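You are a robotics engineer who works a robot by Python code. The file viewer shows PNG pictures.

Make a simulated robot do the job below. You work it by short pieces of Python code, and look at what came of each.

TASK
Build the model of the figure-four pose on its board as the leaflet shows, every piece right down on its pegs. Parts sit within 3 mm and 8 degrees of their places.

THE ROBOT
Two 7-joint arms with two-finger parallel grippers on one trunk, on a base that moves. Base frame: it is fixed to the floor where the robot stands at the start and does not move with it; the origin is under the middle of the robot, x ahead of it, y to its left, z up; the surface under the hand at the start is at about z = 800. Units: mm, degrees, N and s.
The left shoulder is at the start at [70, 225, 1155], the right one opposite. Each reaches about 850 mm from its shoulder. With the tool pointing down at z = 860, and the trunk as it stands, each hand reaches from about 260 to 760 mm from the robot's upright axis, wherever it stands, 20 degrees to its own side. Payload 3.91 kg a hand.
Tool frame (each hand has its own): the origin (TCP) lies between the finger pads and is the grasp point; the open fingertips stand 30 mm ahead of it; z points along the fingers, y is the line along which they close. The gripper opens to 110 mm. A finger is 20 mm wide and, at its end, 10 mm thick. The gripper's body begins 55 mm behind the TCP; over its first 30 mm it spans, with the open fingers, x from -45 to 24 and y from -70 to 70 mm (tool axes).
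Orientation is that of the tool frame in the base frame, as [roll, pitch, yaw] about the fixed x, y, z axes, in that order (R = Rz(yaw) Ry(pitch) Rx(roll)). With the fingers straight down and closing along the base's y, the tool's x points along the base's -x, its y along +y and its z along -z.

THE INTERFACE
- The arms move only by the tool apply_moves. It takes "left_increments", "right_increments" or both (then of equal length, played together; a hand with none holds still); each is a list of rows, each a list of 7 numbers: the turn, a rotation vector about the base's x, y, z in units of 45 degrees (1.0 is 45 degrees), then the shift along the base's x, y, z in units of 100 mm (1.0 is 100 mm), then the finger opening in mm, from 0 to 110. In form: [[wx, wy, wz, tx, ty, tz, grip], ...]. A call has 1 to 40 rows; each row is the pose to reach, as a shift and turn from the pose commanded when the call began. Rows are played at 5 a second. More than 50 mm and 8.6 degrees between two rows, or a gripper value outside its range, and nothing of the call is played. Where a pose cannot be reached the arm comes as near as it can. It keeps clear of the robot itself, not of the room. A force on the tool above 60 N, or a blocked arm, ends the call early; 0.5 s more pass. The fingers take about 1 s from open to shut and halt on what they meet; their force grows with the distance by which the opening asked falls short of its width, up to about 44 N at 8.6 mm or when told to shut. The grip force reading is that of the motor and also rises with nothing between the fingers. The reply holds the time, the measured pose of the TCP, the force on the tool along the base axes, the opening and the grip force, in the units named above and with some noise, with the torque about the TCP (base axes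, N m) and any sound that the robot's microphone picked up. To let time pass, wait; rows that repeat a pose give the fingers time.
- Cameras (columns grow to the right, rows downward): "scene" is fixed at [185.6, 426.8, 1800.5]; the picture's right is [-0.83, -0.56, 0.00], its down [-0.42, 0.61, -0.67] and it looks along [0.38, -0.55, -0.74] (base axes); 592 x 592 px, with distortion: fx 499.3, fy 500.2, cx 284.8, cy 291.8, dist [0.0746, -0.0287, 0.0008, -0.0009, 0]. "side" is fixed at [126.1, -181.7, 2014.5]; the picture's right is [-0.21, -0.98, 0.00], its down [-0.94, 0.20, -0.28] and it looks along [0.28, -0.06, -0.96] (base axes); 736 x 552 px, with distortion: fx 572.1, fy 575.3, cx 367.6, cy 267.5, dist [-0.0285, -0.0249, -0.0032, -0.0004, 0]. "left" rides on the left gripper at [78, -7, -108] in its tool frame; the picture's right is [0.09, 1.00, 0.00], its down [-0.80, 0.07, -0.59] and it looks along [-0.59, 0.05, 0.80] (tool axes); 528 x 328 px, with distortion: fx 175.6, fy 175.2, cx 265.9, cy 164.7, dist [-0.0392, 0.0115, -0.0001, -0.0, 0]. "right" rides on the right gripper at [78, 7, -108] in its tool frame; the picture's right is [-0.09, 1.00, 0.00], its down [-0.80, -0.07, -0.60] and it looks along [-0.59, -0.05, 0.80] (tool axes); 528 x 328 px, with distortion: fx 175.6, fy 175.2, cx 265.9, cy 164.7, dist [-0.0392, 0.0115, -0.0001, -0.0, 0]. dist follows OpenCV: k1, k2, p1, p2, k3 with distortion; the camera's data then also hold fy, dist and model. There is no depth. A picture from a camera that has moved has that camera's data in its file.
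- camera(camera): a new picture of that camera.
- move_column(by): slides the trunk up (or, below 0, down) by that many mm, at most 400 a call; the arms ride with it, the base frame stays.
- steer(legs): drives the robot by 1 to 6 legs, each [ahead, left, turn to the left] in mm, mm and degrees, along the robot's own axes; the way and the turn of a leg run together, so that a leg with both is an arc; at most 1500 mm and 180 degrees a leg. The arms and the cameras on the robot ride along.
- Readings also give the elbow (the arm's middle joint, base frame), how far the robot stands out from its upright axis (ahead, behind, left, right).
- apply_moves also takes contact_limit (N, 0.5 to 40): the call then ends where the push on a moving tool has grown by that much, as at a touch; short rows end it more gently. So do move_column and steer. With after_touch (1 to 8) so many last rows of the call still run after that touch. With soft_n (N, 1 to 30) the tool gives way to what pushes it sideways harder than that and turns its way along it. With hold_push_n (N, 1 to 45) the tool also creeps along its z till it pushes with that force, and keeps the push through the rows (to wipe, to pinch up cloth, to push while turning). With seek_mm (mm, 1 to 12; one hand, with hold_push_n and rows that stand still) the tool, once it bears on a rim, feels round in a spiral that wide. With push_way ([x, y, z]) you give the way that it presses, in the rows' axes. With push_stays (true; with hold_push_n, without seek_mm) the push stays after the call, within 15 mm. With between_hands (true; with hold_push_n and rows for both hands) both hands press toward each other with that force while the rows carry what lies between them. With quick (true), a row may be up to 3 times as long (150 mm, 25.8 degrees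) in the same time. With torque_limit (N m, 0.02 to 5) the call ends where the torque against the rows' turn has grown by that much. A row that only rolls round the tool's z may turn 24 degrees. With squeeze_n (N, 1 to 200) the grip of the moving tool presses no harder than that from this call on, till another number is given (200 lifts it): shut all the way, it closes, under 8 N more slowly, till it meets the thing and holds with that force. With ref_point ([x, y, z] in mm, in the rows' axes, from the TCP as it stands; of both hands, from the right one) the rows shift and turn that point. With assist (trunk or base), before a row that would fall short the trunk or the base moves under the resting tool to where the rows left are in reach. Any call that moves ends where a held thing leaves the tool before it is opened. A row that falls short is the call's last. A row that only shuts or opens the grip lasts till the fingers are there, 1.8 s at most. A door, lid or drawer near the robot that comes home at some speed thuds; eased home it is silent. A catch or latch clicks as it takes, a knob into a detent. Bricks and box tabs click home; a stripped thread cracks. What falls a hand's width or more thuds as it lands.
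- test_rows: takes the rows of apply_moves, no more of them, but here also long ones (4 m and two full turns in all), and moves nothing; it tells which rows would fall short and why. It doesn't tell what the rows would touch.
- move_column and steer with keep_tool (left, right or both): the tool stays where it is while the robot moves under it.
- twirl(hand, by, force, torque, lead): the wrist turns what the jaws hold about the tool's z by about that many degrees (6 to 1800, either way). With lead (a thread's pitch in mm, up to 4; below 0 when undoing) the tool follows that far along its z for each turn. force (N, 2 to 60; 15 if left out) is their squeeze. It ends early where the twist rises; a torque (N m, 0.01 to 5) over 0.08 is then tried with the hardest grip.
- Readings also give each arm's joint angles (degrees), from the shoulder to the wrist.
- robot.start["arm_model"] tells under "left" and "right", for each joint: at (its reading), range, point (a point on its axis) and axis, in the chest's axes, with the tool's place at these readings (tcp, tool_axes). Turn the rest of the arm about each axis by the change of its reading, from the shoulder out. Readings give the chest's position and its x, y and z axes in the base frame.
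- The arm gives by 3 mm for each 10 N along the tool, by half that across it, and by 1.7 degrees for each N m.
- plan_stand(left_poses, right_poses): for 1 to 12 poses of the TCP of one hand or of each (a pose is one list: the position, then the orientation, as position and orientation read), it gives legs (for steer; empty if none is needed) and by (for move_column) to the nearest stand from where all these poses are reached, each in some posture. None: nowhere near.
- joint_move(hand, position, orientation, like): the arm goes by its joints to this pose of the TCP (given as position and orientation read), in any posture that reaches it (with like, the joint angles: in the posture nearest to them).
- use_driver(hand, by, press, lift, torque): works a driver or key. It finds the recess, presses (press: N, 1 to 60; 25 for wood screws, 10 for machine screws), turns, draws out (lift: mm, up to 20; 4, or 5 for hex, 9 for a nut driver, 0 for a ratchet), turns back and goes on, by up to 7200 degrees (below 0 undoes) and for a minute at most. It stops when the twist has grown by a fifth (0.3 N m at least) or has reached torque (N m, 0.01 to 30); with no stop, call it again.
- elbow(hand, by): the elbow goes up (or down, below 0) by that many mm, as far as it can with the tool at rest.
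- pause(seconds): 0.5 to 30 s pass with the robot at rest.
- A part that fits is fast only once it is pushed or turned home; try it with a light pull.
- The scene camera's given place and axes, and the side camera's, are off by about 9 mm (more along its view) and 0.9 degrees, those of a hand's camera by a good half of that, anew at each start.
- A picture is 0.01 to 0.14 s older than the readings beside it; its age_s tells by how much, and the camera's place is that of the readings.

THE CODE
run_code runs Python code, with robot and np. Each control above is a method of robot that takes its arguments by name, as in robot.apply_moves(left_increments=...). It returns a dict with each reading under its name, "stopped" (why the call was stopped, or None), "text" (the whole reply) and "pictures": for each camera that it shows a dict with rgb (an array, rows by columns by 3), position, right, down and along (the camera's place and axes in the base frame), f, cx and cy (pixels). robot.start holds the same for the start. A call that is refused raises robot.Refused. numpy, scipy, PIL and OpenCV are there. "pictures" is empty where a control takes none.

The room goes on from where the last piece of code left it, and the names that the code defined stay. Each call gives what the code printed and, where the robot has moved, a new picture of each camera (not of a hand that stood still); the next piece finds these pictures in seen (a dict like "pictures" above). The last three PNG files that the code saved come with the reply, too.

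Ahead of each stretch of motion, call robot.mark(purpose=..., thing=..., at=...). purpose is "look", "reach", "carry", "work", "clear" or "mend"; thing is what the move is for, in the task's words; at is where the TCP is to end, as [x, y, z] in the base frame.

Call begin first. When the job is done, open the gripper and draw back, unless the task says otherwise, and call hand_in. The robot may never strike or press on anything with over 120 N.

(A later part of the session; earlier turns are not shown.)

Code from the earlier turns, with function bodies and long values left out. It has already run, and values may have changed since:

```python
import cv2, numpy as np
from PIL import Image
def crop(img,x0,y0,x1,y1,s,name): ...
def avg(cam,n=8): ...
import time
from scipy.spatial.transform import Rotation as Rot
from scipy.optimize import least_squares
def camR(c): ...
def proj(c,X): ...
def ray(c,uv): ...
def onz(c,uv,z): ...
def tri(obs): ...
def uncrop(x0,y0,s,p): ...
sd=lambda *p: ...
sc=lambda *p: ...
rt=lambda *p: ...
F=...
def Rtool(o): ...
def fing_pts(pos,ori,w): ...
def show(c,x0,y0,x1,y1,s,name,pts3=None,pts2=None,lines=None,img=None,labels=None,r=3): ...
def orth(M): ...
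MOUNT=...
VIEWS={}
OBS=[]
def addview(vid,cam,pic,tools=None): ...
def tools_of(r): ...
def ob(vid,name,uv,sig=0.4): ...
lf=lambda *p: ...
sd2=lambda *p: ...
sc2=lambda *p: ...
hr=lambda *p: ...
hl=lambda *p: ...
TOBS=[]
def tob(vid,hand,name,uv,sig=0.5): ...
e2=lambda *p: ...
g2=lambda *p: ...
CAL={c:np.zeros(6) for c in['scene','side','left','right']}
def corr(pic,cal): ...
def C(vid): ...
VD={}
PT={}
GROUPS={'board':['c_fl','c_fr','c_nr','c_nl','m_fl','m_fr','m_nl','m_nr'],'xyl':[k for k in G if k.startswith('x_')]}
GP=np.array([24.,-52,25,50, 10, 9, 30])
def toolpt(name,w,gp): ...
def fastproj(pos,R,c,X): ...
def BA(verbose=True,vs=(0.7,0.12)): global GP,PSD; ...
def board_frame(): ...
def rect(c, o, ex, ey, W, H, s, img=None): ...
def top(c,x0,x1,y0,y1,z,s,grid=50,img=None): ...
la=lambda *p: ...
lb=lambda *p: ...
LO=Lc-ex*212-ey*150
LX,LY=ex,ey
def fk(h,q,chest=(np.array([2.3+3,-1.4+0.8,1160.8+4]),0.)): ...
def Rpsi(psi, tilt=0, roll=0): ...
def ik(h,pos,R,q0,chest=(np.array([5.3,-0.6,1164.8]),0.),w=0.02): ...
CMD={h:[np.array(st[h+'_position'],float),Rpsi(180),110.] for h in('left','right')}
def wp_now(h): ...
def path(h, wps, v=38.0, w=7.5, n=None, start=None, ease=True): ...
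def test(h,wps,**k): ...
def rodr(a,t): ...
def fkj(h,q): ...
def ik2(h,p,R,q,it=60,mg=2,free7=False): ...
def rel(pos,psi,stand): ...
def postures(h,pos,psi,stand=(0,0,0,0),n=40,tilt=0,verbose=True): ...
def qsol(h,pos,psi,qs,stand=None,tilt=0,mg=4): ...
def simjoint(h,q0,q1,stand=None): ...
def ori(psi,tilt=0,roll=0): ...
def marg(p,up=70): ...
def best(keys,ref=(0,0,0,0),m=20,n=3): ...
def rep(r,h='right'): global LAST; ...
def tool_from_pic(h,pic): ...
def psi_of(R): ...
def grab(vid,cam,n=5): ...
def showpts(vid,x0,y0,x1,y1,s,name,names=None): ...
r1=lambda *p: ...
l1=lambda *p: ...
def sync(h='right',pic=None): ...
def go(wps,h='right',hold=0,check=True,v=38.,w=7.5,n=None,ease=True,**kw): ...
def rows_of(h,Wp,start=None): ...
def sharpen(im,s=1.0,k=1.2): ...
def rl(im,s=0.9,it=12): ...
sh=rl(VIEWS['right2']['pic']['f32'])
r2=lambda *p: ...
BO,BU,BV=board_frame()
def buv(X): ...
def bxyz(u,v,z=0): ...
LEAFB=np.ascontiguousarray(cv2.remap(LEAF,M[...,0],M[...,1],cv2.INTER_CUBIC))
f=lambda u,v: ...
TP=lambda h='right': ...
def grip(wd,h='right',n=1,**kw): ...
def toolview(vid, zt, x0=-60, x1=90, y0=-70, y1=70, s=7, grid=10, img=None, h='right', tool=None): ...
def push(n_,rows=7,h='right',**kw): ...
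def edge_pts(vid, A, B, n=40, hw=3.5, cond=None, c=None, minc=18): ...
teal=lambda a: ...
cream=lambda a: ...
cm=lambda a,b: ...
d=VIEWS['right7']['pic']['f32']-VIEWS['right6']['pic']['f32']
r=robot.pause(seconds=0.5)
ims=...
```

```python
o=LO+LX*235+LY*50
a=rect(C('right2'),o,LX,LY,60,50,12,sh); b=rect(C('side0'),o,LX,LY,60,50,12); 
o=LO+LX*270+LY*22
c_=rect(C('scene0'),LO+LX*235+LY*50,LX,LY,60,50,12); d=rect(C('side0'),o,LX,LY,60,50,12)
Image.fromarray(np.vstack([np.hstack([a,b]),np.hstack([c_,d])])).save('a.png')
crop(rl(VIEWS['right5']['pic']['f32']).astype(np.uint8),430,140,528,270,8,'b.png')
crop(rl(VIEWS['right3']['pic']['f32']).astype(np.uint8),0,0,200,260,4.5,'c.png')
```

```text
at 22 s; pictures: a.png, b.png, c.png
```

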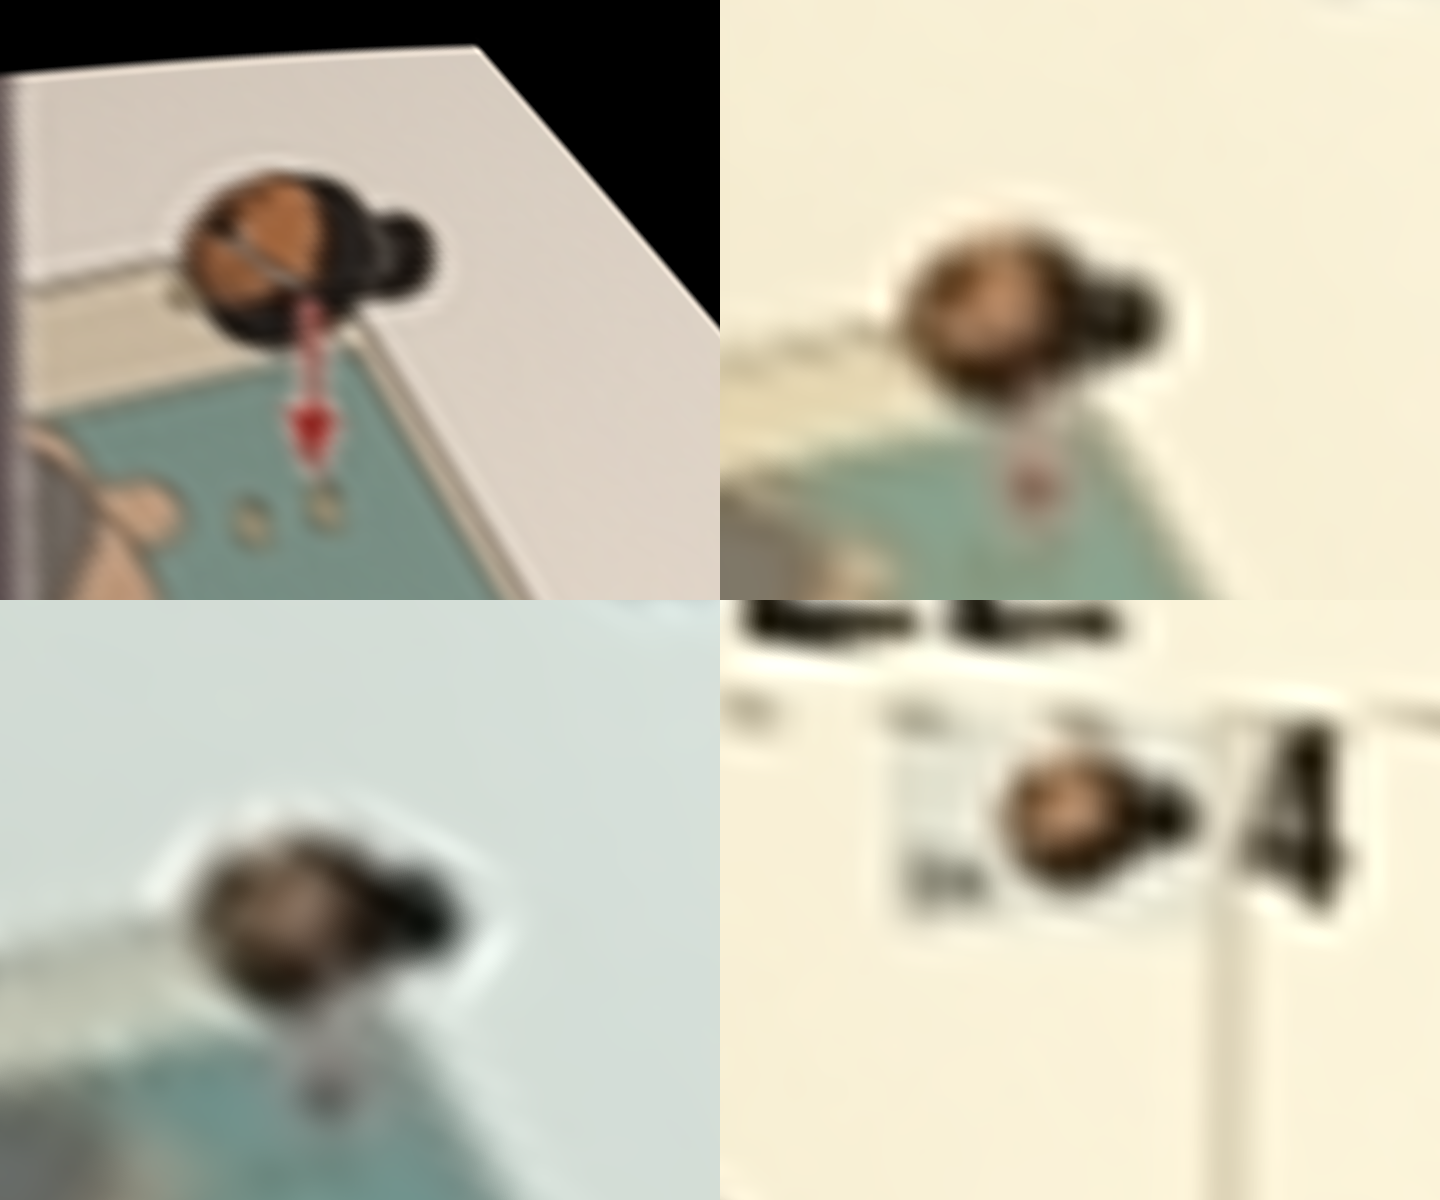

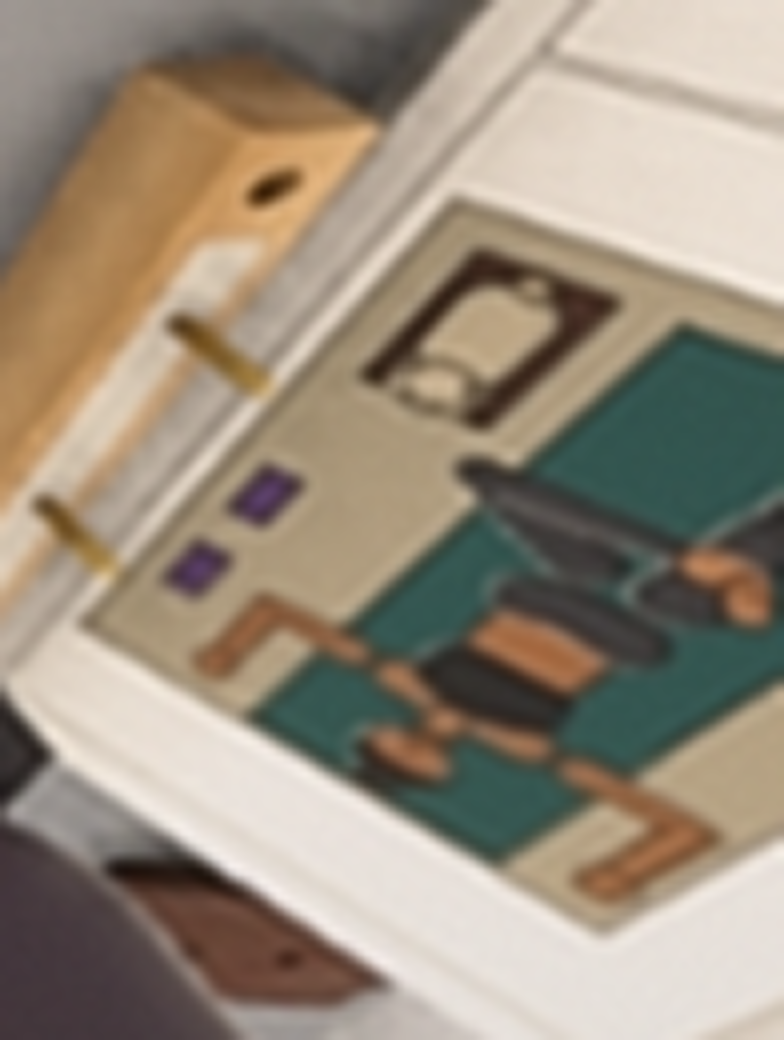

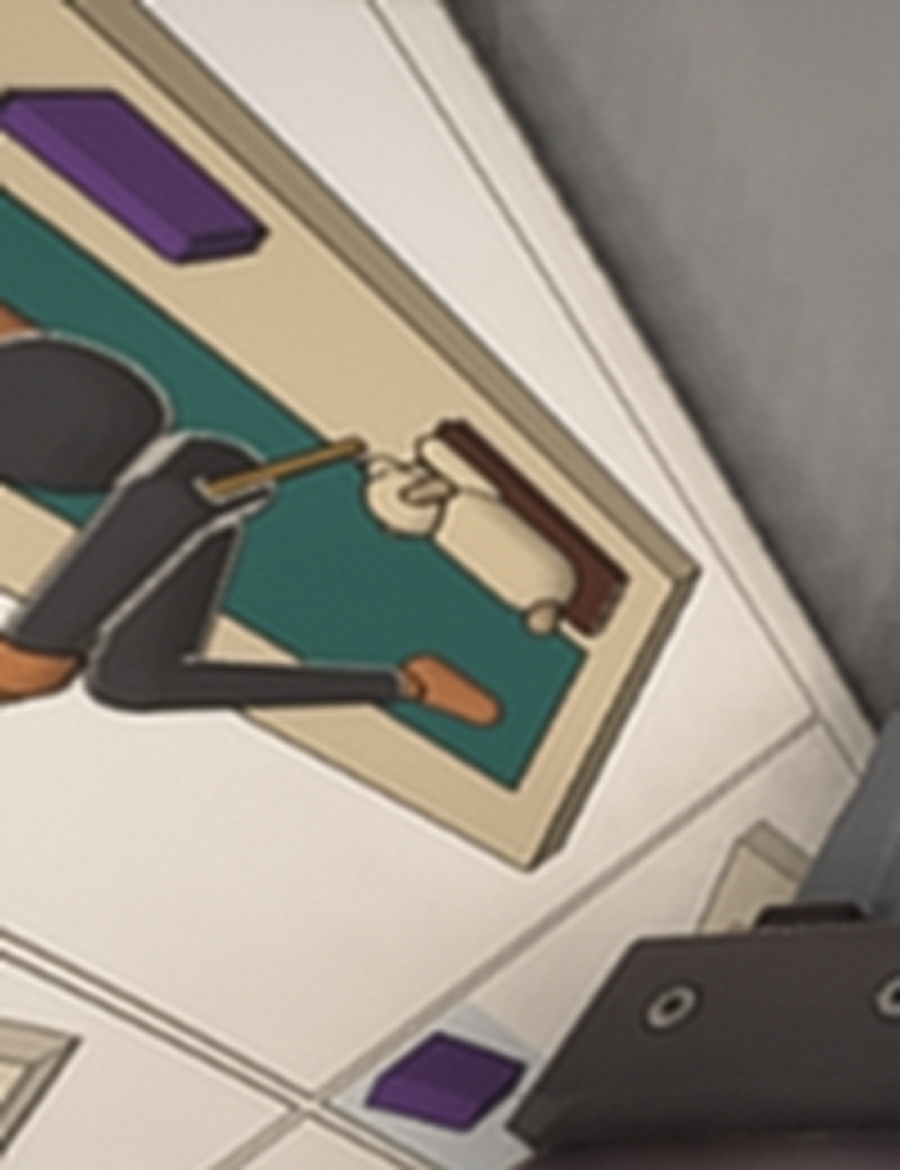

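```python
robot.mark(purpose='clear',thing='torso',at=[427,-339,905])
sync()
rows=[[0,0,0,0,0,0.07,0],[0,0,0,0,0,0.085,64],[0,0,0,0,0,0.085,64],[0,0,0,0,0,0.1,64],[0,0,0,0,0,0.22,64],[0,0,0,0,0,0.45,66],[0,0,0,0,0,0.58,66]]
r=robot.apply_moves(right_increments=rows); CMD['right'][2]=66.; rep(r); print(sync())
grab('right8','right',4)
showpts('right8',80,0,480,230,3.6,'a.png',list(F))
```

```text
stopped: None | t 24.6
right [424.5, -339.3, 900.2] [-180.0, 0.1, 87.9] F [-0.2, -0.7, -0.4] T [0.02, 0.03, 0.03] w 66.5 0.0 q [-1.9, 131.2, -27.2, 125.4, -43.5, 18.6, -128.9]
[ 424.95 -339.41  900.4   447.88   -0.01   -0.07]
right8 tool from pic [ 424.9 -339.4  900.4] [87.88 -0.01 -0.07]
at 25 s; pictures: scene, right, side, a.png
```

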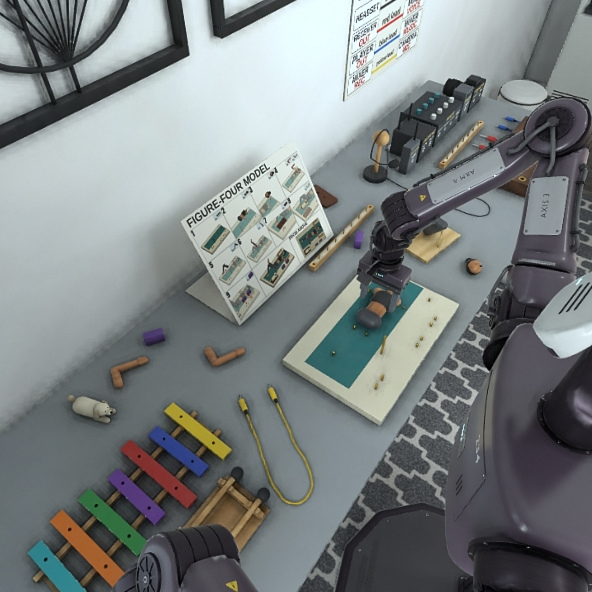

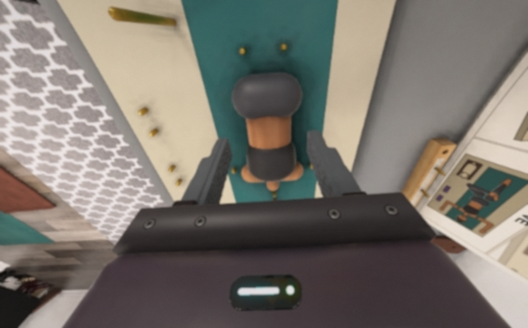

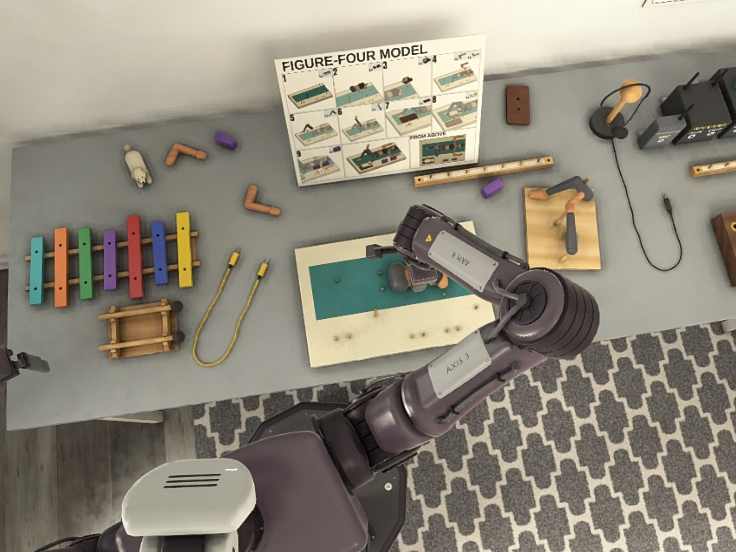

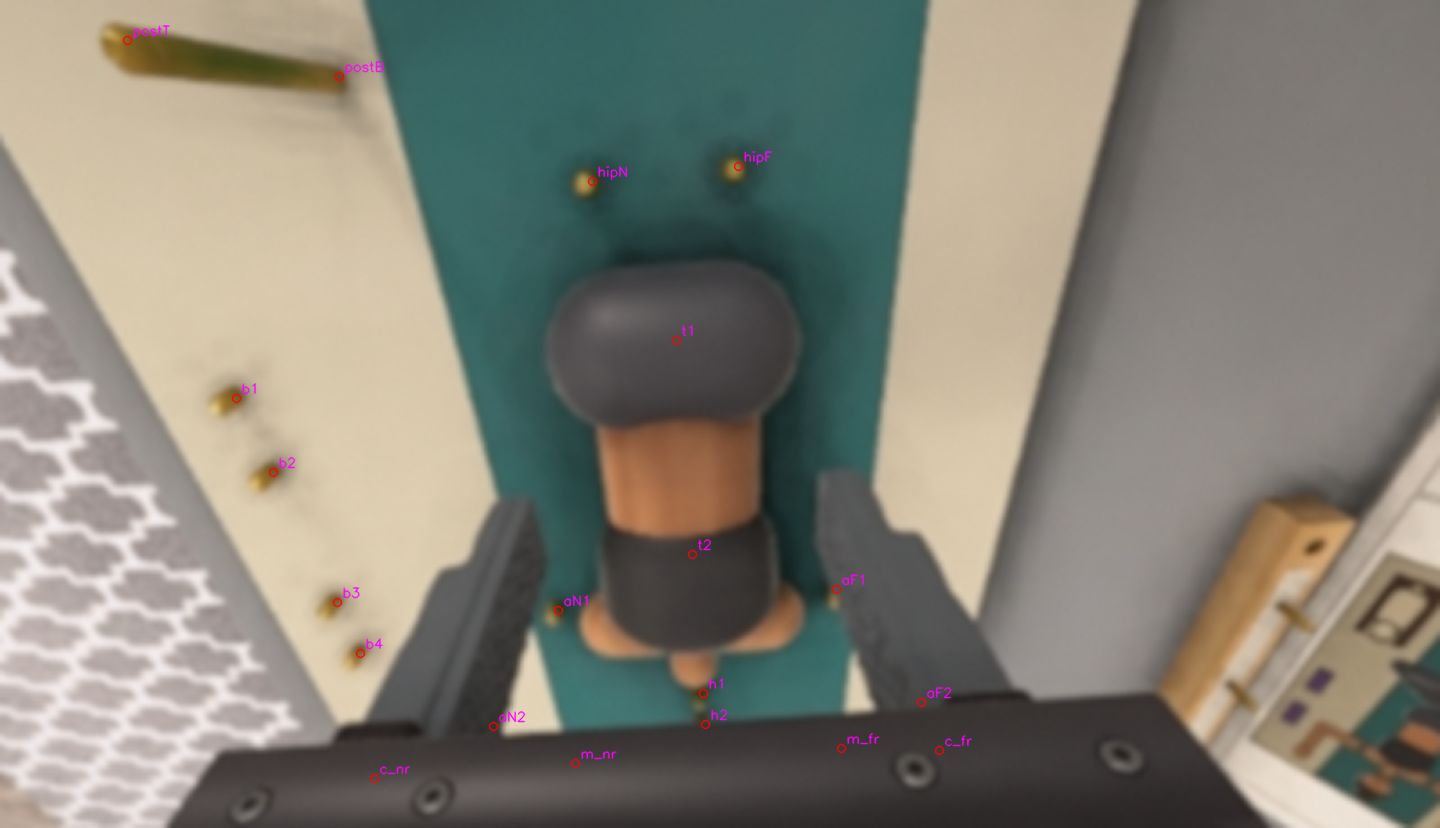

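```python
robot.mark(purpose='reach',thing='head',at=[281,-640,835])
r=go([[395,-410,918,420,0,0,66],[300,-595,915,330,0,0,66],[281,-640,885,312,0,0,66]])
grab('right9','right',8); grab('side9','side',6); grab('scene9','scene',6)
sh9=rl(VIEWS['right9']['pic']['f32'])
Image.fromarray(top(C('right9'),240,330,-685,-595,817,10,grid=10,img=sh9)).save('a.png')
```

```text
stopped: None | t 29.6
right [283.3, -637.8, 884.5] [179.4, 0.1, -47.7] F [0.5, 0.0, -0.3] T [0.01, 0.02, 0.0] w 66.5 0.1 q [33.5, 128.9, -84.2, 92.6, -45.6, 29.4, -49.2]
21 rows ["right joints allow a turn about the tool's z of: [240.0, -190.0]"] now [ 283.68 -637.86  885.72  312.29   -0.21   -0.61]
right9 tool from pic [ 283.7 -637.9  885.7] [312.29  -0.21  -0.61]
at 30 s; pictures: scene, right, side, a.png
```

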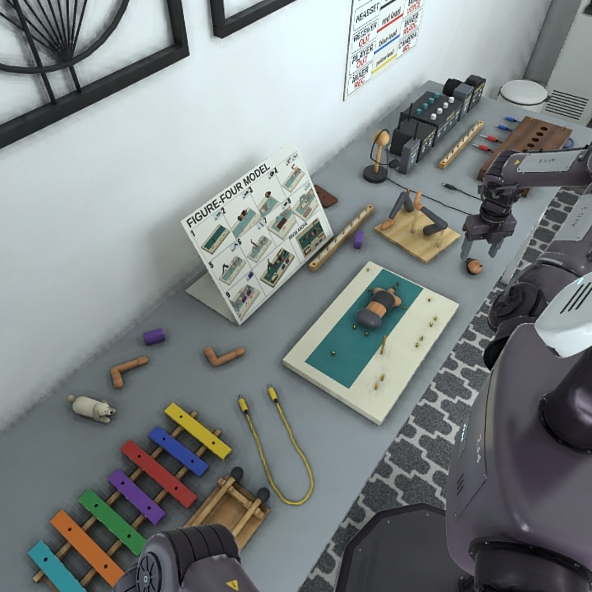

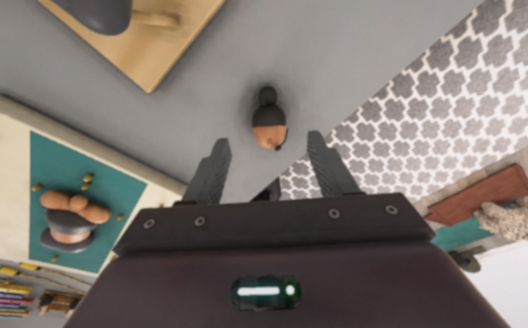

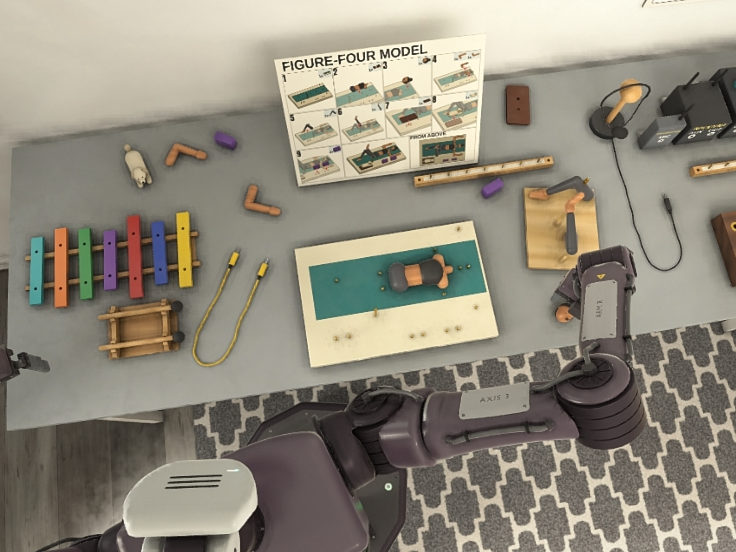

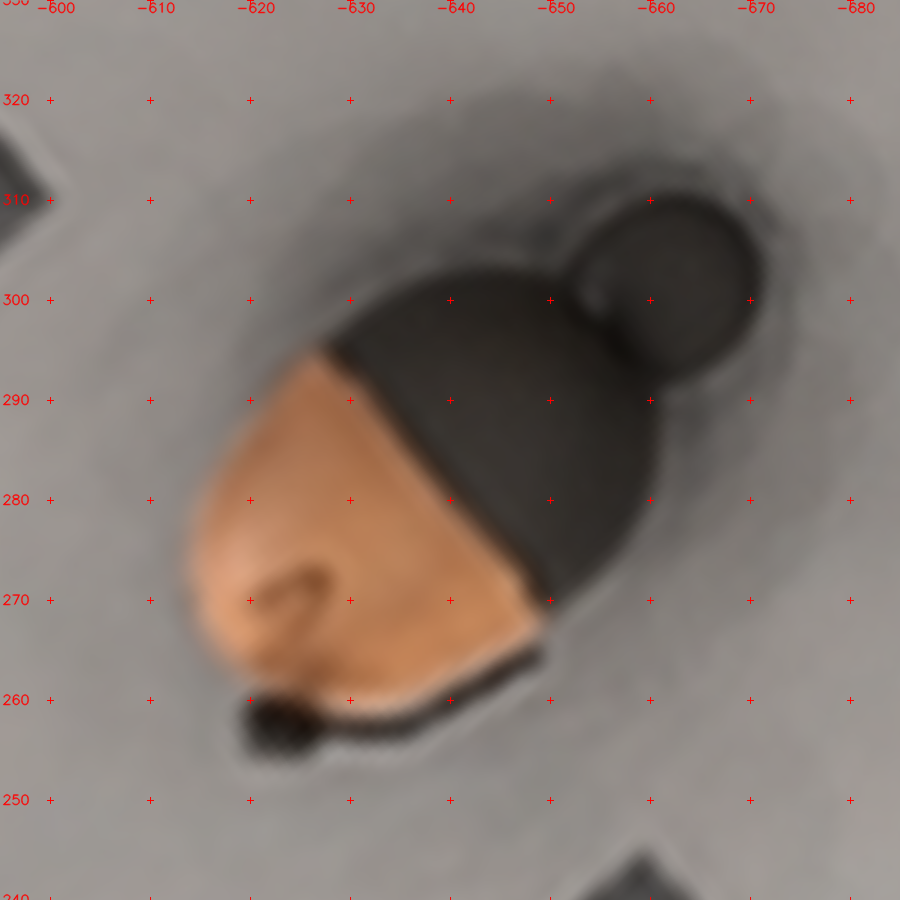

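```python
BP=np.array([BO[0],BO[1],BO[2],np.degrees(np.arctan2(BU[1],BU[0])),200,130,-175,195,-34.3,85.7,0.7,0.0]) # x,y,z,yaw,hu,hv,mu0,mu1,mv0,mv1,zm,bias
def blines(bp):
    o=bp[:3]; u=np.array([np.cos(np.radians(bp[3])),np.sin(np.radians(bp[3])),0]); v=np.array([-u[1],u[0],0]); z=np.array([0,0,1.])
    f=lambda a,b,c:o+a*u+b*v+c*z
    hu,hv,a0,a1,b0,b1,zm=bp[4:11]
    return {'bF':(f(-hu,hv,0),f(hu,hv,0)),'bR':(f(hu,hv,0),f(hu,-hv,0)),'bN':(f(hu,-hv,0),f(-hu,-hv,0)),'bL':(f(-hu,-hv,0),f(-hu,hv,0)),
            'mF':(f(a0,b1,zm),f(a1,b1,zm)),'mR':(f(a1,b1,zm),f(a1,b0,zm)),'mN':(f(a1,b0,zm),f(a0,b0,zm)),'mL':(f(a0,b0,zm),f(a0,b1,zm))}
LOBS={}
def add_edges(vid,hw=3.0,verbose=False):
    c=C(vid); L=blines(BP); out={}; cb=buv(c['position'])
    for k,(A,B) in L.items():
        if k=='mR': continue
        # outer edges only where the side face is hidden (silhouette)
        if k=='bF' and cb[1]>125 or k=='bN' and cb[1]<-125 or k=='bL' and cb[0]<-195 or k=='bR' and cb[0]>195: continue
        cond=cm if k[0]=='m' else (lambda a,b:cream(a) and not teal(b) and b.mean()<a.mean()-15 and b.max()-b.min()<25)
        E=edge_pts(vid,A,B,60 if k[1] in'FN' else 30,hw=hw,cond=cond,minc=15)
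        if len(E)<5: continue
        t=np.array([e[0] for e in E]); s=np.array([e[2] for e in E]); m=np.abs(s-np.median(s))<1.2
        if m.sum()<5: continue
        for it in range(3):
            pf=np.polyfit(t[m],s[m],1); m=np.abs(s-np.polyval(pf,t))<0.3
            if m.sum()<5: break
        if m.sum()<5: continue
        uv=np.array([e[1] for e in E])[m]; p=VIEWS[vid]['pic']; out[k]=ray(p,uv)@camR(p).T
        if verbose: print(' ',k,m.sum(),np.round(np.polyval(pf,t[m][[0,-1]]),2),end=';')
    LOBS[vid]=out
def line_res(pos,R,f,D,A,B,k,bias):
    n=R@np.cross(A-pos,B-pos); n=n/np.hypot(n[0],n[1])
    return f*(D@n)/D[:,2]+(bias if k[0]=='m' else -bias)
def BA2(verbose=True,vs=(0.7,0.1)):
    global GP,BP,BO,BU,BV
    from collections import Counter
    skip=set(GROUPS['board'])
    cnt=Counter(o[1] for o in OBS); names=[n for n in cnt if cnt[n]>=2]; idx={n:i for i,n in enumerate(names)}
    for n in names:
        if n not in PT: PT[n]=tri([(C(o[0]),o[2]) for o in OBS if o[1]==n])[0]
    cn=list(CAL); hv=[v for v in VIEWS if VIEWS[v]['cam'] in('left','right') and (any(o[0]==v for o in OBS) or LOBS.get(v))]
    byv={}
    for o in OBS:
        if o[1] in idx: byv.setdefault(o[0],[]).append(o)
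    byv={v:(np.array([idx[o[1]] for o in L]),np.array([o[2] for o in L]),np.array([o[3] for o in L])[:,None],[o[1] for o in L]) for v,L in byv.items()}
    RR={v:camR(VIEWS[v]['pic']) for v in VIEWS}
    x0=np.concatenate([np.concatenate([CAL[c] for c in cn]),GP,BP]+[VD.get(v,np.zeros(6)) for v in hv]+[PT[n] for n in names])
    nb=24+len(GP); n0=nb+len(BP); n1=n0+6*len(hv)
    def res(x,det=False):
        cal={c:x[6*i:6*i+6] for i,c in enumerate(cn)}; gp=x[24:nb]; bp=x[nb:n0]; vd={v:x[n0+6*i:n0+6*i+6] for i,v in enumerate(hv)}
        X=x[n1:].reshape(-1,3); out=[]; D={}; L=blines(bp); DL={}
        for v in set(byv)|set(LOBS):
            pic=VIEWS[v]['pic']; k=cal[VIEWS[v]['cam']]+vd.get(v,0); R=RR[v]; pos=pic['position']+R.T@k[:3]; R2=Rot.from_rotvec(np.radians(k[3:])).as_matrix()@R
            if v in byv:
                ii,uv,sg,nm=byv[v]; r=fastproj(pos,R2,pic,X[ii])-uv; out.append((r/sg).ravel()); D[v]=(nm,r)
            for kk,Dd in LOBS.get(v,{}).items():
                r=line_res(pos,R2,pic['f'],Dd,*L[kk],kk,bp[11] if v in vd else 0); out.append(r/(0.08*np.sqrt(len(r)))); DL.setdefault(v,[]).append((kk,round(r.mean(),2)))
        for v,h,nm,uv,sg in TOBS:
            V=VIEWS[v]; p,R,w=V['tools'][h]; k=cal[V['cam']]; Xt=toolpt(nm,w,gp)
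            if V['cam']==h:
                mp,mR=MOUNT[h]; r=fastproj(mp+mR.T@k[:3],Rot.from_rotvec(np.radians(k[3:])).as_matrix()@mR,V['pic'],Xt[None])[0]-uv
            else: r=proj(corr(V['pic'],k),p+R@Xt)[0]-uv
            out.append(r/sg)
        for c in cn: out.append(cal[c]/(np.array([7,7,12,.7,.7,.7])*(0.55 if c in('left','right') else 1)))
        out.append((gp-np.array([24.,-52,25,50,10,9,30]))/np.array([3,10,10,10,.5,1,.5]))
        out.append([(bp[4]-200)/.5,(bp[5]-130)/.5,(bp[7]-195)/.5,bp[11]/.2])
        for v in hv: out.append(vd[v]/np.array([vs[0]]*3+[vs[1]]*3))
        z=np.array([X[idx[n],2] for n in GROUPS['xyl'] if n in idx]); out.append((z-z.mean())/0.3)
        for n,k in[('c_fl','bF'),('c_fr','bR'),('c_nr','bN'),('c_nl','bL'),('m_fl','mF'),('m_fr','mR'),('m_nr','mN'),('m_nl','mL')]: out.append((X[idx[n]]-L[k][0])/0.7)
        if det: return D,DL
        return np.concatenate(out)
    s=least_squares(res,x0,loss='soft_l1',f_scale=2,x_scale='jac',max_nfev=12); x=s.x
    for i,c in enumerate(cn): CAL[c]=x[6*i:6*i+6].copy()
    GP=x[24:nb].copy(); BP=x[nb:n0].copy()
    for i,v in enumerate(hv): VD[v]=x[n0+6*i:n0+6*i+6].copy()
    for n,i in idx.items(): PT[n]=x[n1+3*i:n1+3*i+3].copy()
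    BO=BP[:3].copy(); BU=np.array([np.cos(np.radians(BP[3])),np.sin(np.radians(BP[3])),0]); BV=np.array([-BU[1],BU[0],0])
    sd_=np.sqrt(np.diag(np.linalg.inv(s.jac.T@s.jac)))
    if verbose:
        D,DL=res(x,True)
        for i,c in enumerate(cn): print(c,np.round(CAL[c],2),np.round(sd_[6*i:6*i+6],2))
        print('GP',np.round(GP,1)); print('BP',np.round(BP,2),np.round(sd_[nb:n0],2))
        for v in VIEWS:
            if v in D or v in DL: print(v,np.round(VD.get(v,0),2),'rms %.2f'%np.sqrt((D[v][1]**2).mean()) if v in D else '',DL.get(v,''),[(n,np.round(q,1).tolist()) for n,q in zip(*D[v]) if np.hypot(*q)>1.0] if v in D else '')
for v in['side0','scene0','right0','right1','right2','right3','right4','right5','right6','right8','right9']:
    print(v,end=''); add_edges(v,verbose=True); print()
r5=lambda *p:uncrop(80,0,3.6,p)
for v,d in{'right5':{'hipN':(565,190),'hipF':(737,173),'b1':(174,434),'b2':(220,514),'b3':(298,650),'b4':(328,701)},'right6':{'hipN':(554,201),'hipF':(747,183),'b1':(123,462),'b2':(177,548),'b3':(268,687)},'right8':{'hipN':(585,184),'hipF':(734,168),'b1':(228,402),'b2':(266,476),'b3':(331,606),'b4':(356,657),'aN1':(554,613)}}.items():
    for n,p in d.items(): ob(v,n,r5(*p),0.4)
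t=time.time(); BA2(); print(time.time()-t)
for n in list(F)[8:]: print(n,np.round(buv(PT[n]),1))
```

```text
side0  bF 60 [ 0.03 -0.15];  bR 11 [0.23 0.1 ];  bL 30 [-0.1  -0.08];  mF 60 [0.18 0.02];  mN 51 [ 0.1  -0.03];  mL 29 [ 0.07 -0.07];
scene0  bF 60 [ 0.04 -0.07];  bR 15 [0.36 0.07];  mF 60 [0.13 0.03];  mN 55 [0.15 0.03];  mL 30 [0.26 0.07];
right0  bF 38 [-0.03 -0.1 ];  bR 16 [-0.33 -0.31];  bL 30 [-0.07  0.3 ];  mF 41 [0.38 0.26];  mN 52 [0.42 0.34];  mL 29 [0.18 0.47];
right1  bF 47 [ 0.03 -0.12];  bR 12 [-0.3 -0.4];  bN 27 [0.09 0.39];  bL 24 [-0.06  0.4 ];  mF 46 [0.45 0.24];  mN 58 [0.11 0.09];  mL 23 [0.25 0.51];
right2  bF 32 [-0.82 -1.39];  bL 23 [0.26 0.3 ];  mF 44 [ 0.04 -0.16];  mN 22 [-0.12  0.22];  mL 30 [0.34 0.38];
right3  bL 11 [-1.67 -1.57];  mF 24 [0.2  0.94];  mL 24 [-1.67 -1.47];
right4  bL 11 [ 0.06 -0.27];  mF 25 [-0.13  0.09];  mL 23 [ 0.11 -0.07];
right5  bF 28 [-1.65 -0.8 ];  bN 33 [-0.17 -1.28];  mF 21 [-0.38 -0.17];  mN 21 [-0.36 -1.22];
right6  bF 23 [-2.54 -1.23];  bN 28 [-0.34 -1.33];  mF 21 [-1.4  -0.58];  mN 21 [-0.28 -1.01];
right8  bF 26 [-0.48  0.  ];  bN 35 [-0.78 -2.15];  mF 24 [0.81 0.89];  mN 28 [-0.72 -1.95];
right9  mF 52 [-0.77 -1.74];  mN 26 [0.56 0.53];  mL 27 [-0.61 -0.94];
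scene [ 4.1   7.9  -5.53  0.87 -0.13 -0.36] [1.95 2.37 1.17 0.11 0.09 0.07]
side [-1.37  1.9  -1.53  0.03  0.19 -0.13] [2.42 3.09 1.18 0.14 0.11 0.05]
left [-2.51 -0.04 11.51 -0.17  0.25 -0.63] [0.3  0.48 0.63 0.15 0.09 0.06]
right [-1.66 -2.28  3.7   0.52  0.02 -0.07] [0.17 0.41 0.63 0.05 0.05 0.05]
GP [ 21.1 -61.9  26.2  47.7   9.5   9.1  29.9]
BP [ 404.53 -294.    822.25  -92.72  199.95  129.84 -174.67  194.75  -34.81   85.01    1.24   -0.2 ] [0.3  0.33 0.76 0.05 0.2  0.14 0.2  0.42 0.09 0.11 0.13 0.04]
side0 0 rms 0.17 [('bF', -0.0), ('bR', 0.02), ('bL', -0.02), ('mF', 0.02), ('mN', 0.02), ('mL', -0.04)] []
scene0 0 rms 0.18 [('bF', 0.01), ('bR', 0.01), ('mF', 0.02), ('mN', 0.05), ('mL', 0.03)] []
right0 [ 0.48  0.68 -0.66  0.08 -0.08 -0.09] rms 0.22 [('bF', 0.01), ('bR', -0.02), ('bL', 0.05), ('mF', 0.05), ('mN', 0.09), ('mL', -0.04)] []
left0 [ 0.11  0.26 -0.4  -0.01  0.    0.  ] rms 0.15  []
right1 [-0.38  0.23 -0.55  0.06 -0.02  0.  ] rms 0.17 [('bF', 0.04), ('bR', -0.02), ('bN', -0.03), ('bL', 0.07), ('mF', -0.0), ('mN', -0.01), ('mL', -0.06)] []
left1 [ 0.12  0.02 -0.11 -0.    0.01  0.  ] rms 0.13  []
right2 [ 0.11 -0.32 -0.03  0.03  0.02 -0.07] rms 0.12 [('bF', -0.02), ('bL', 0.07), ('mF', -0.0), ('mN', -0.02), ('mL', -0.04)] []
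right3 [ 0.75 -0.6  -0.06 -0.09 -0.    0.07]  [('bL', -0.07), ('mF', -0.01), ('mL', 0.05)] 
right4 [ 0.56  0.4  -0.15 -0.05 -0.02 -0.06]  [('bL', -0.08), ('mF', -0.0), ('mL', 0.07)] 
right5 [ 0.32 -0.32  0.33 -0.01  0.04 -0.02] rms 0.11 [('bF', 0.0), ('bN', 0.0), ('mF', -0.02), ('mN', -0.03)] []
right6 [-0.03 -0.37  0.63 -0.    0.01  0.04] rms 0.20 [('bF', 0.01), ('bN', 0.01), ('mF', -0.04), ('mN', 0.01)] []
right8 [ 1.11 -0.67  0.34  0.01 -0.03  0.02] rms 0.13 [('bF', -0.02), ('bN', 0.02), ('mF', 0.04), ('mN', -0.02)] []
right9 [ 0.09 -0.27  0.02 -0.07 -0.05 -0.01]  [('mF', 0.01), ('mN', 0.02), ('mL', -0.02)] 
23.907505989074707
foot [-119.1   42.3    7.5]
hipF [-24.8  42.3   7.9]
hipN [-24.8   7.9   8.6]
t1 [13.1 25.   7.9]
t2 [82.  25.2  7.6]
h1 [148.   25.4   6.9]
h2 [166.   25.6   7.1]
aF1 [103.2  74.7   4.4]
aF2 [164.3 114.5   4. ]
aN1 [103.  -24.    5.6]
aN2 [164.1 -63.5   3.4]
b1 [  18.5 -102.6    6. ]
b2 [  42.1 -102.5    6.1]
b3 [  93.1 -102.6    5.9]
b4 [ 117.3 -102.7    6.1]
postT [-49.6 -45.9  70.8]
postB [-49.7 -46.1   2.3]
d1T [-138.7  -82.    20.5]
d2T [-110.5  -82.    20.8]
at 30 s; pictures: none, as the robot has not moved
```

```python
def facing(vid,X,half,s,img=None,up=(0,0,1),marks=None,lines=None,grid=5):
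    # square patch facing the camera through X; returns image and a map from its pixels to camera pixels
    c=C(vid); X=np.array(X,float); d=X-c['position']; d/=np.linalg.norm(d)
    ex=np.cross(d,up); ex/=np.linalg.norm(ex); ey=np.cross(d,ex); o=X-half*ex-half*ey
    im=np.ascontiguousarray(rect(c,o,ex,ey,2*half,2*half,s,img))
    def to(P):
        P=np.atleast_2d(P); r=P-c['position']; r=c['position']+r*(((X-c['position'])@d)/(r@d))[:,None]; return np.stack([(r-o)@ex,(r-o)@ey],1)*s
    if marks is not None:
        for q in to(marks): cv2.circle(im,(int(round(q[0])),int(round(q[1]))),3,(0,255,255),1,cv2.LINE_AA)
    if lines is not None:
        for L in lines: cv2.polylines(im,[np.round(to(L)*16).astype(np.int32)],False,(0,255,255),1,cv2.LINE_AA,4)
    return im,(lambda i,j:(c,proj(c,o+ex*i/s+ey*j/s)[0]))
ax=np.array([np.cos(np.radians(-50.3)),np.sin(np.radians(-50.3)),0])
HV=[('side2',None),('scene2',None),('right0',rl(VIEWS['right0']['pic']['f32'])),('right9',sh9)]
fs=[facing(v,[286,-644,818],40,7,i,up=ax) for v,i in HV]
Image.fromarray(np.vstack([np.hstack([fs[0][0],fs[1][0]]),np.hstack([fs[2][0],fs[3][0]])])).save('a.png')
```

```text
at 30 s; pictures: a.png
```

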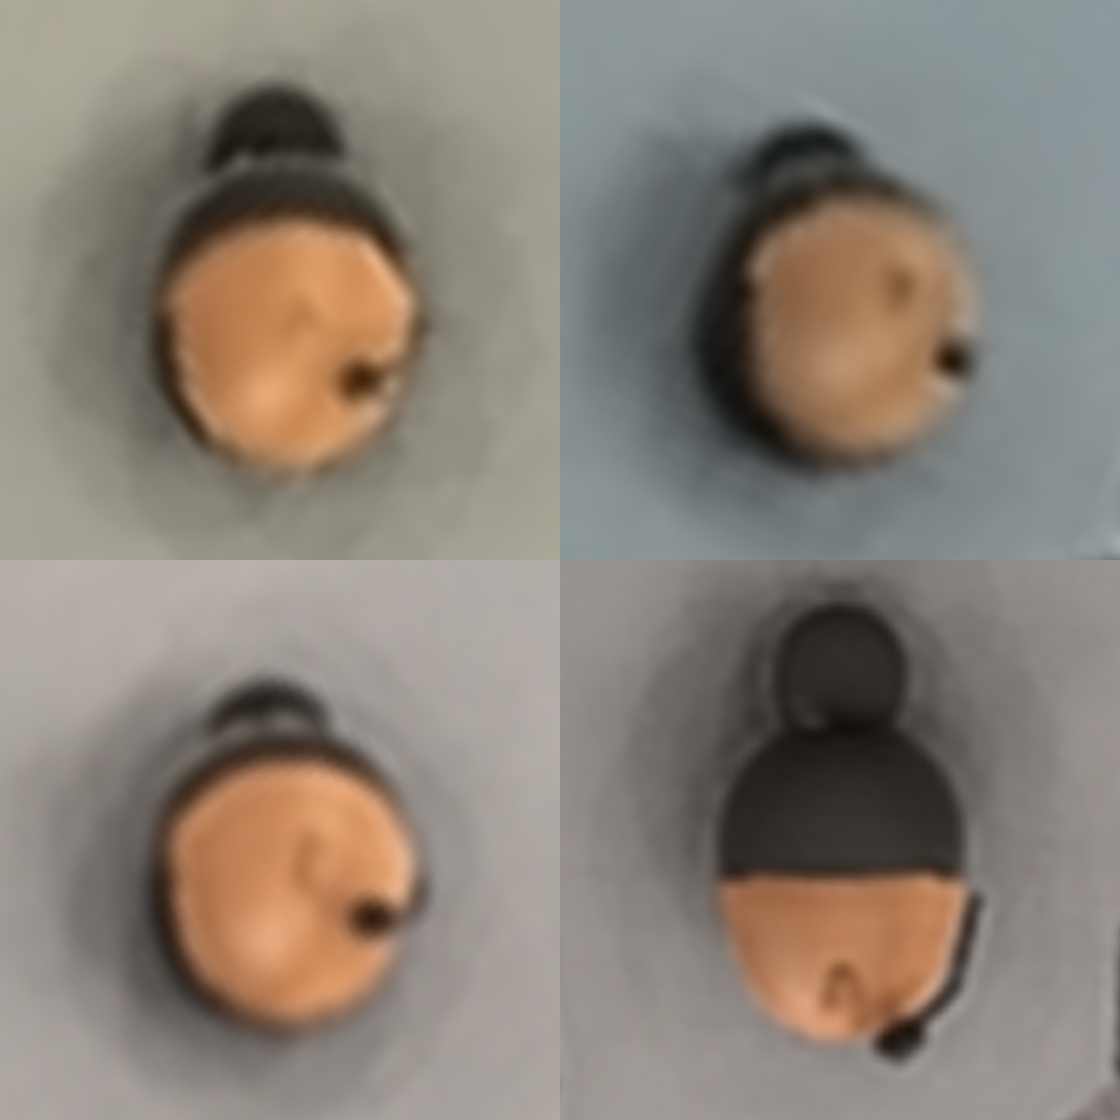

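```python
HD={}
for nm,L in{'bun':[(275,152),(243,188),(268,184),(281,108)],'head':[(287,318),(280,322),(288,325),(282,320)],'mic':[(360,380),(393,358),(372,358),(339,480)],'nose':[(303,325),(342,290),(322,298),(283,430)]}.items():
    X,r=tri([f[1](*p) for f,p in zip(fs,L)]); HD[nm]=X; print(nm,np.round(X,1),r)
lat=np.array([-ax[1],ax[0],0])
for nm in HD: d=HD[nm]-HD['head']; print(nm,np.round([d@ax,d@lat,d[2]],1))
o=LO+LX*235+LY*55
im=np.ascontiguousarray(rect(C('right2'),o,LX,LY,50,45,20,sh)); Image.fromarray(im).save('a.png')
Image.fromarray(cv2.resize(LEAFB[250:520,1100:1435],None,fx=3,fy=3,interpolation=cv2.INTER_CUBIC)).save('b.png')
```

```text
bun [ 300.5 -661.8  808.5] [array([-0.3,  0. ]), array([ 0.2, -0. ]), array([0. , 0.2]), array([ 0. , -0.4])]
head [ 281.3 -639.6  817.2] [array([-0.3,  0.3]), array([ 0.1, -0.1]), array([0.2, 0.4]), array([ 0.5, -0.2])]
mic [ 265.7 -632.4  835.9] [array([-0.4,  0.1]), array([ 0.1, -0.2]), array([ 0.1, -0. ]), array([ 0.3, -0.3])]
nose [ 276.9 -633.7  836.2] [array([-0.1,  0. ]), array([ 0.4, -0.2]), array([0.7, 0.3]), array([ 0.1, -0.4])]
bun [29.4  0.6 -8.7]
head [0. 0. 0.]
mic [-15.5  -7.4  18.6]
nose [-7.4  0.4 18.9]
at 30 s; pictures: a.png, b.png
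```

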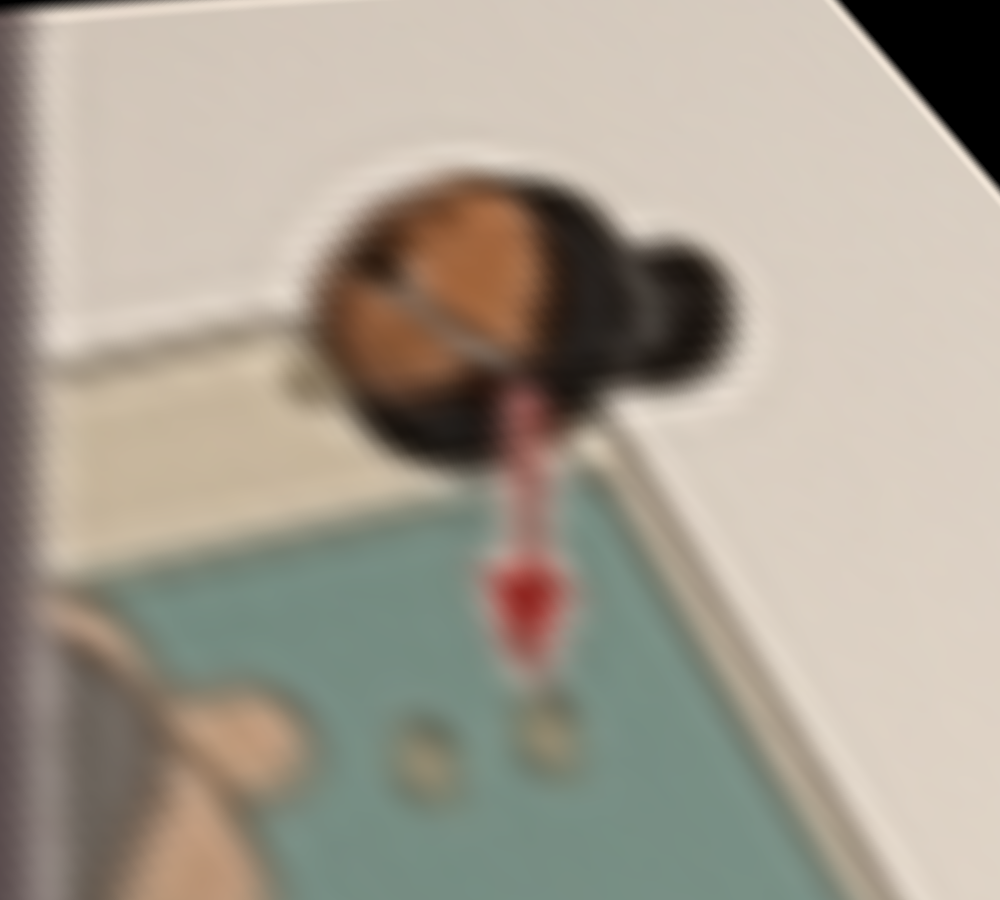

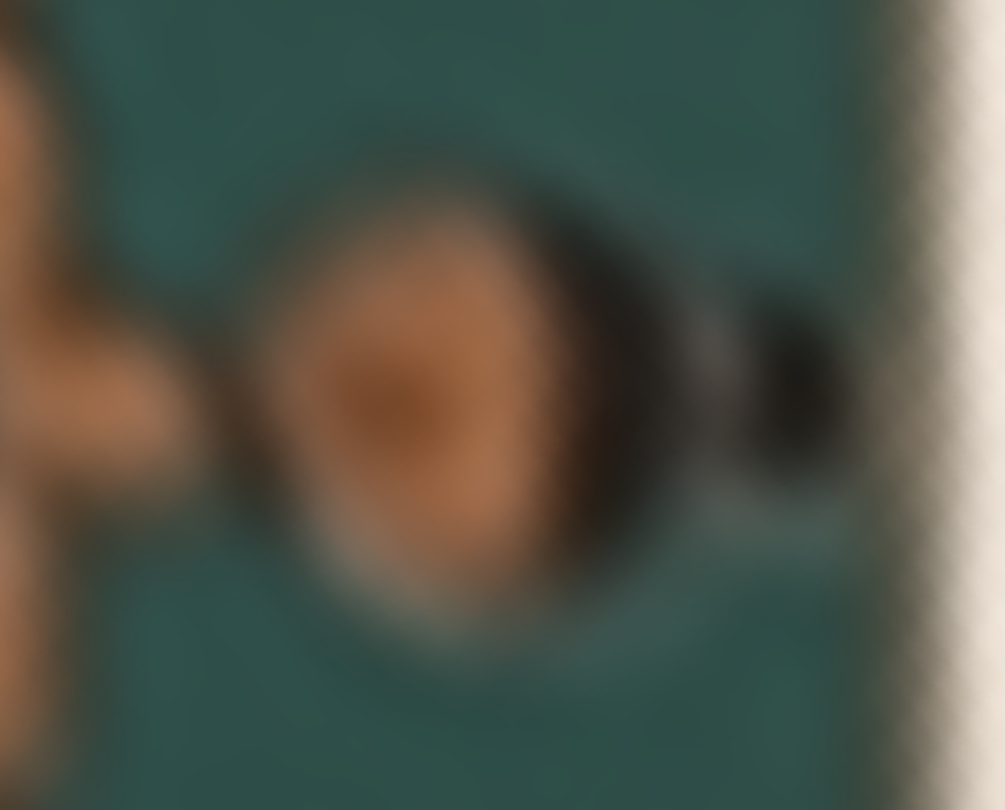

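```python
r=go([[282.2,-640.2,862,310.6,0,0,60],[282,-640.4,834.5,310.5,0,0,58]],v=20)
grab('right10','right',4)
a=toolview('right10',17.5,-45,55,-45,45)
r=grip(0,squeeze_n=30)
grab('right11','right',4)
Image.fromarray(np.hstack([a,toolview('right11',17.5,-45,55,-45,45)])).save('a.png')
```

```text
stopped: None | t 31.0
right [280.4, -639.9, 833.1] [-179.8, -0.1, -49.7] F [0.2, 0.4, -0.4] T [-0.02, -0.02, 0.01] w 58.7 0.2 q [36.6, 123.2, -91.4, 89.9, -39.9, 26.2, -46.4]
5 rows ["right joints allow a turn about the tool's z of: [240.0, -180.0]"] now [ 280.12 -640.5   834.65  310.41    0.05    0.2 ]
right10 tool from pic [ 280.1 -640.5  834.7] [310.41   0.05   0.2 ]
stopped: None | t 33.0
right [280.9, -639.8, 833.3] [-179.6, -0.1, -49.6] F [0.0, -0.3, -0.2] T [0.0, 0.01, 0.03] w 37.4 25.6 q [36.7, 123.3, -91.5, 89.8, -39.6, 26.5, -46.4]
now [ 280.65 -642.08  833.59  310.34    0.06    0.51]
right11 tool from pic [ 280.7 -642.1  833.6] [310.34   0.06   0.51]
at 33 s; pictures: scene, right, side, a.png
```

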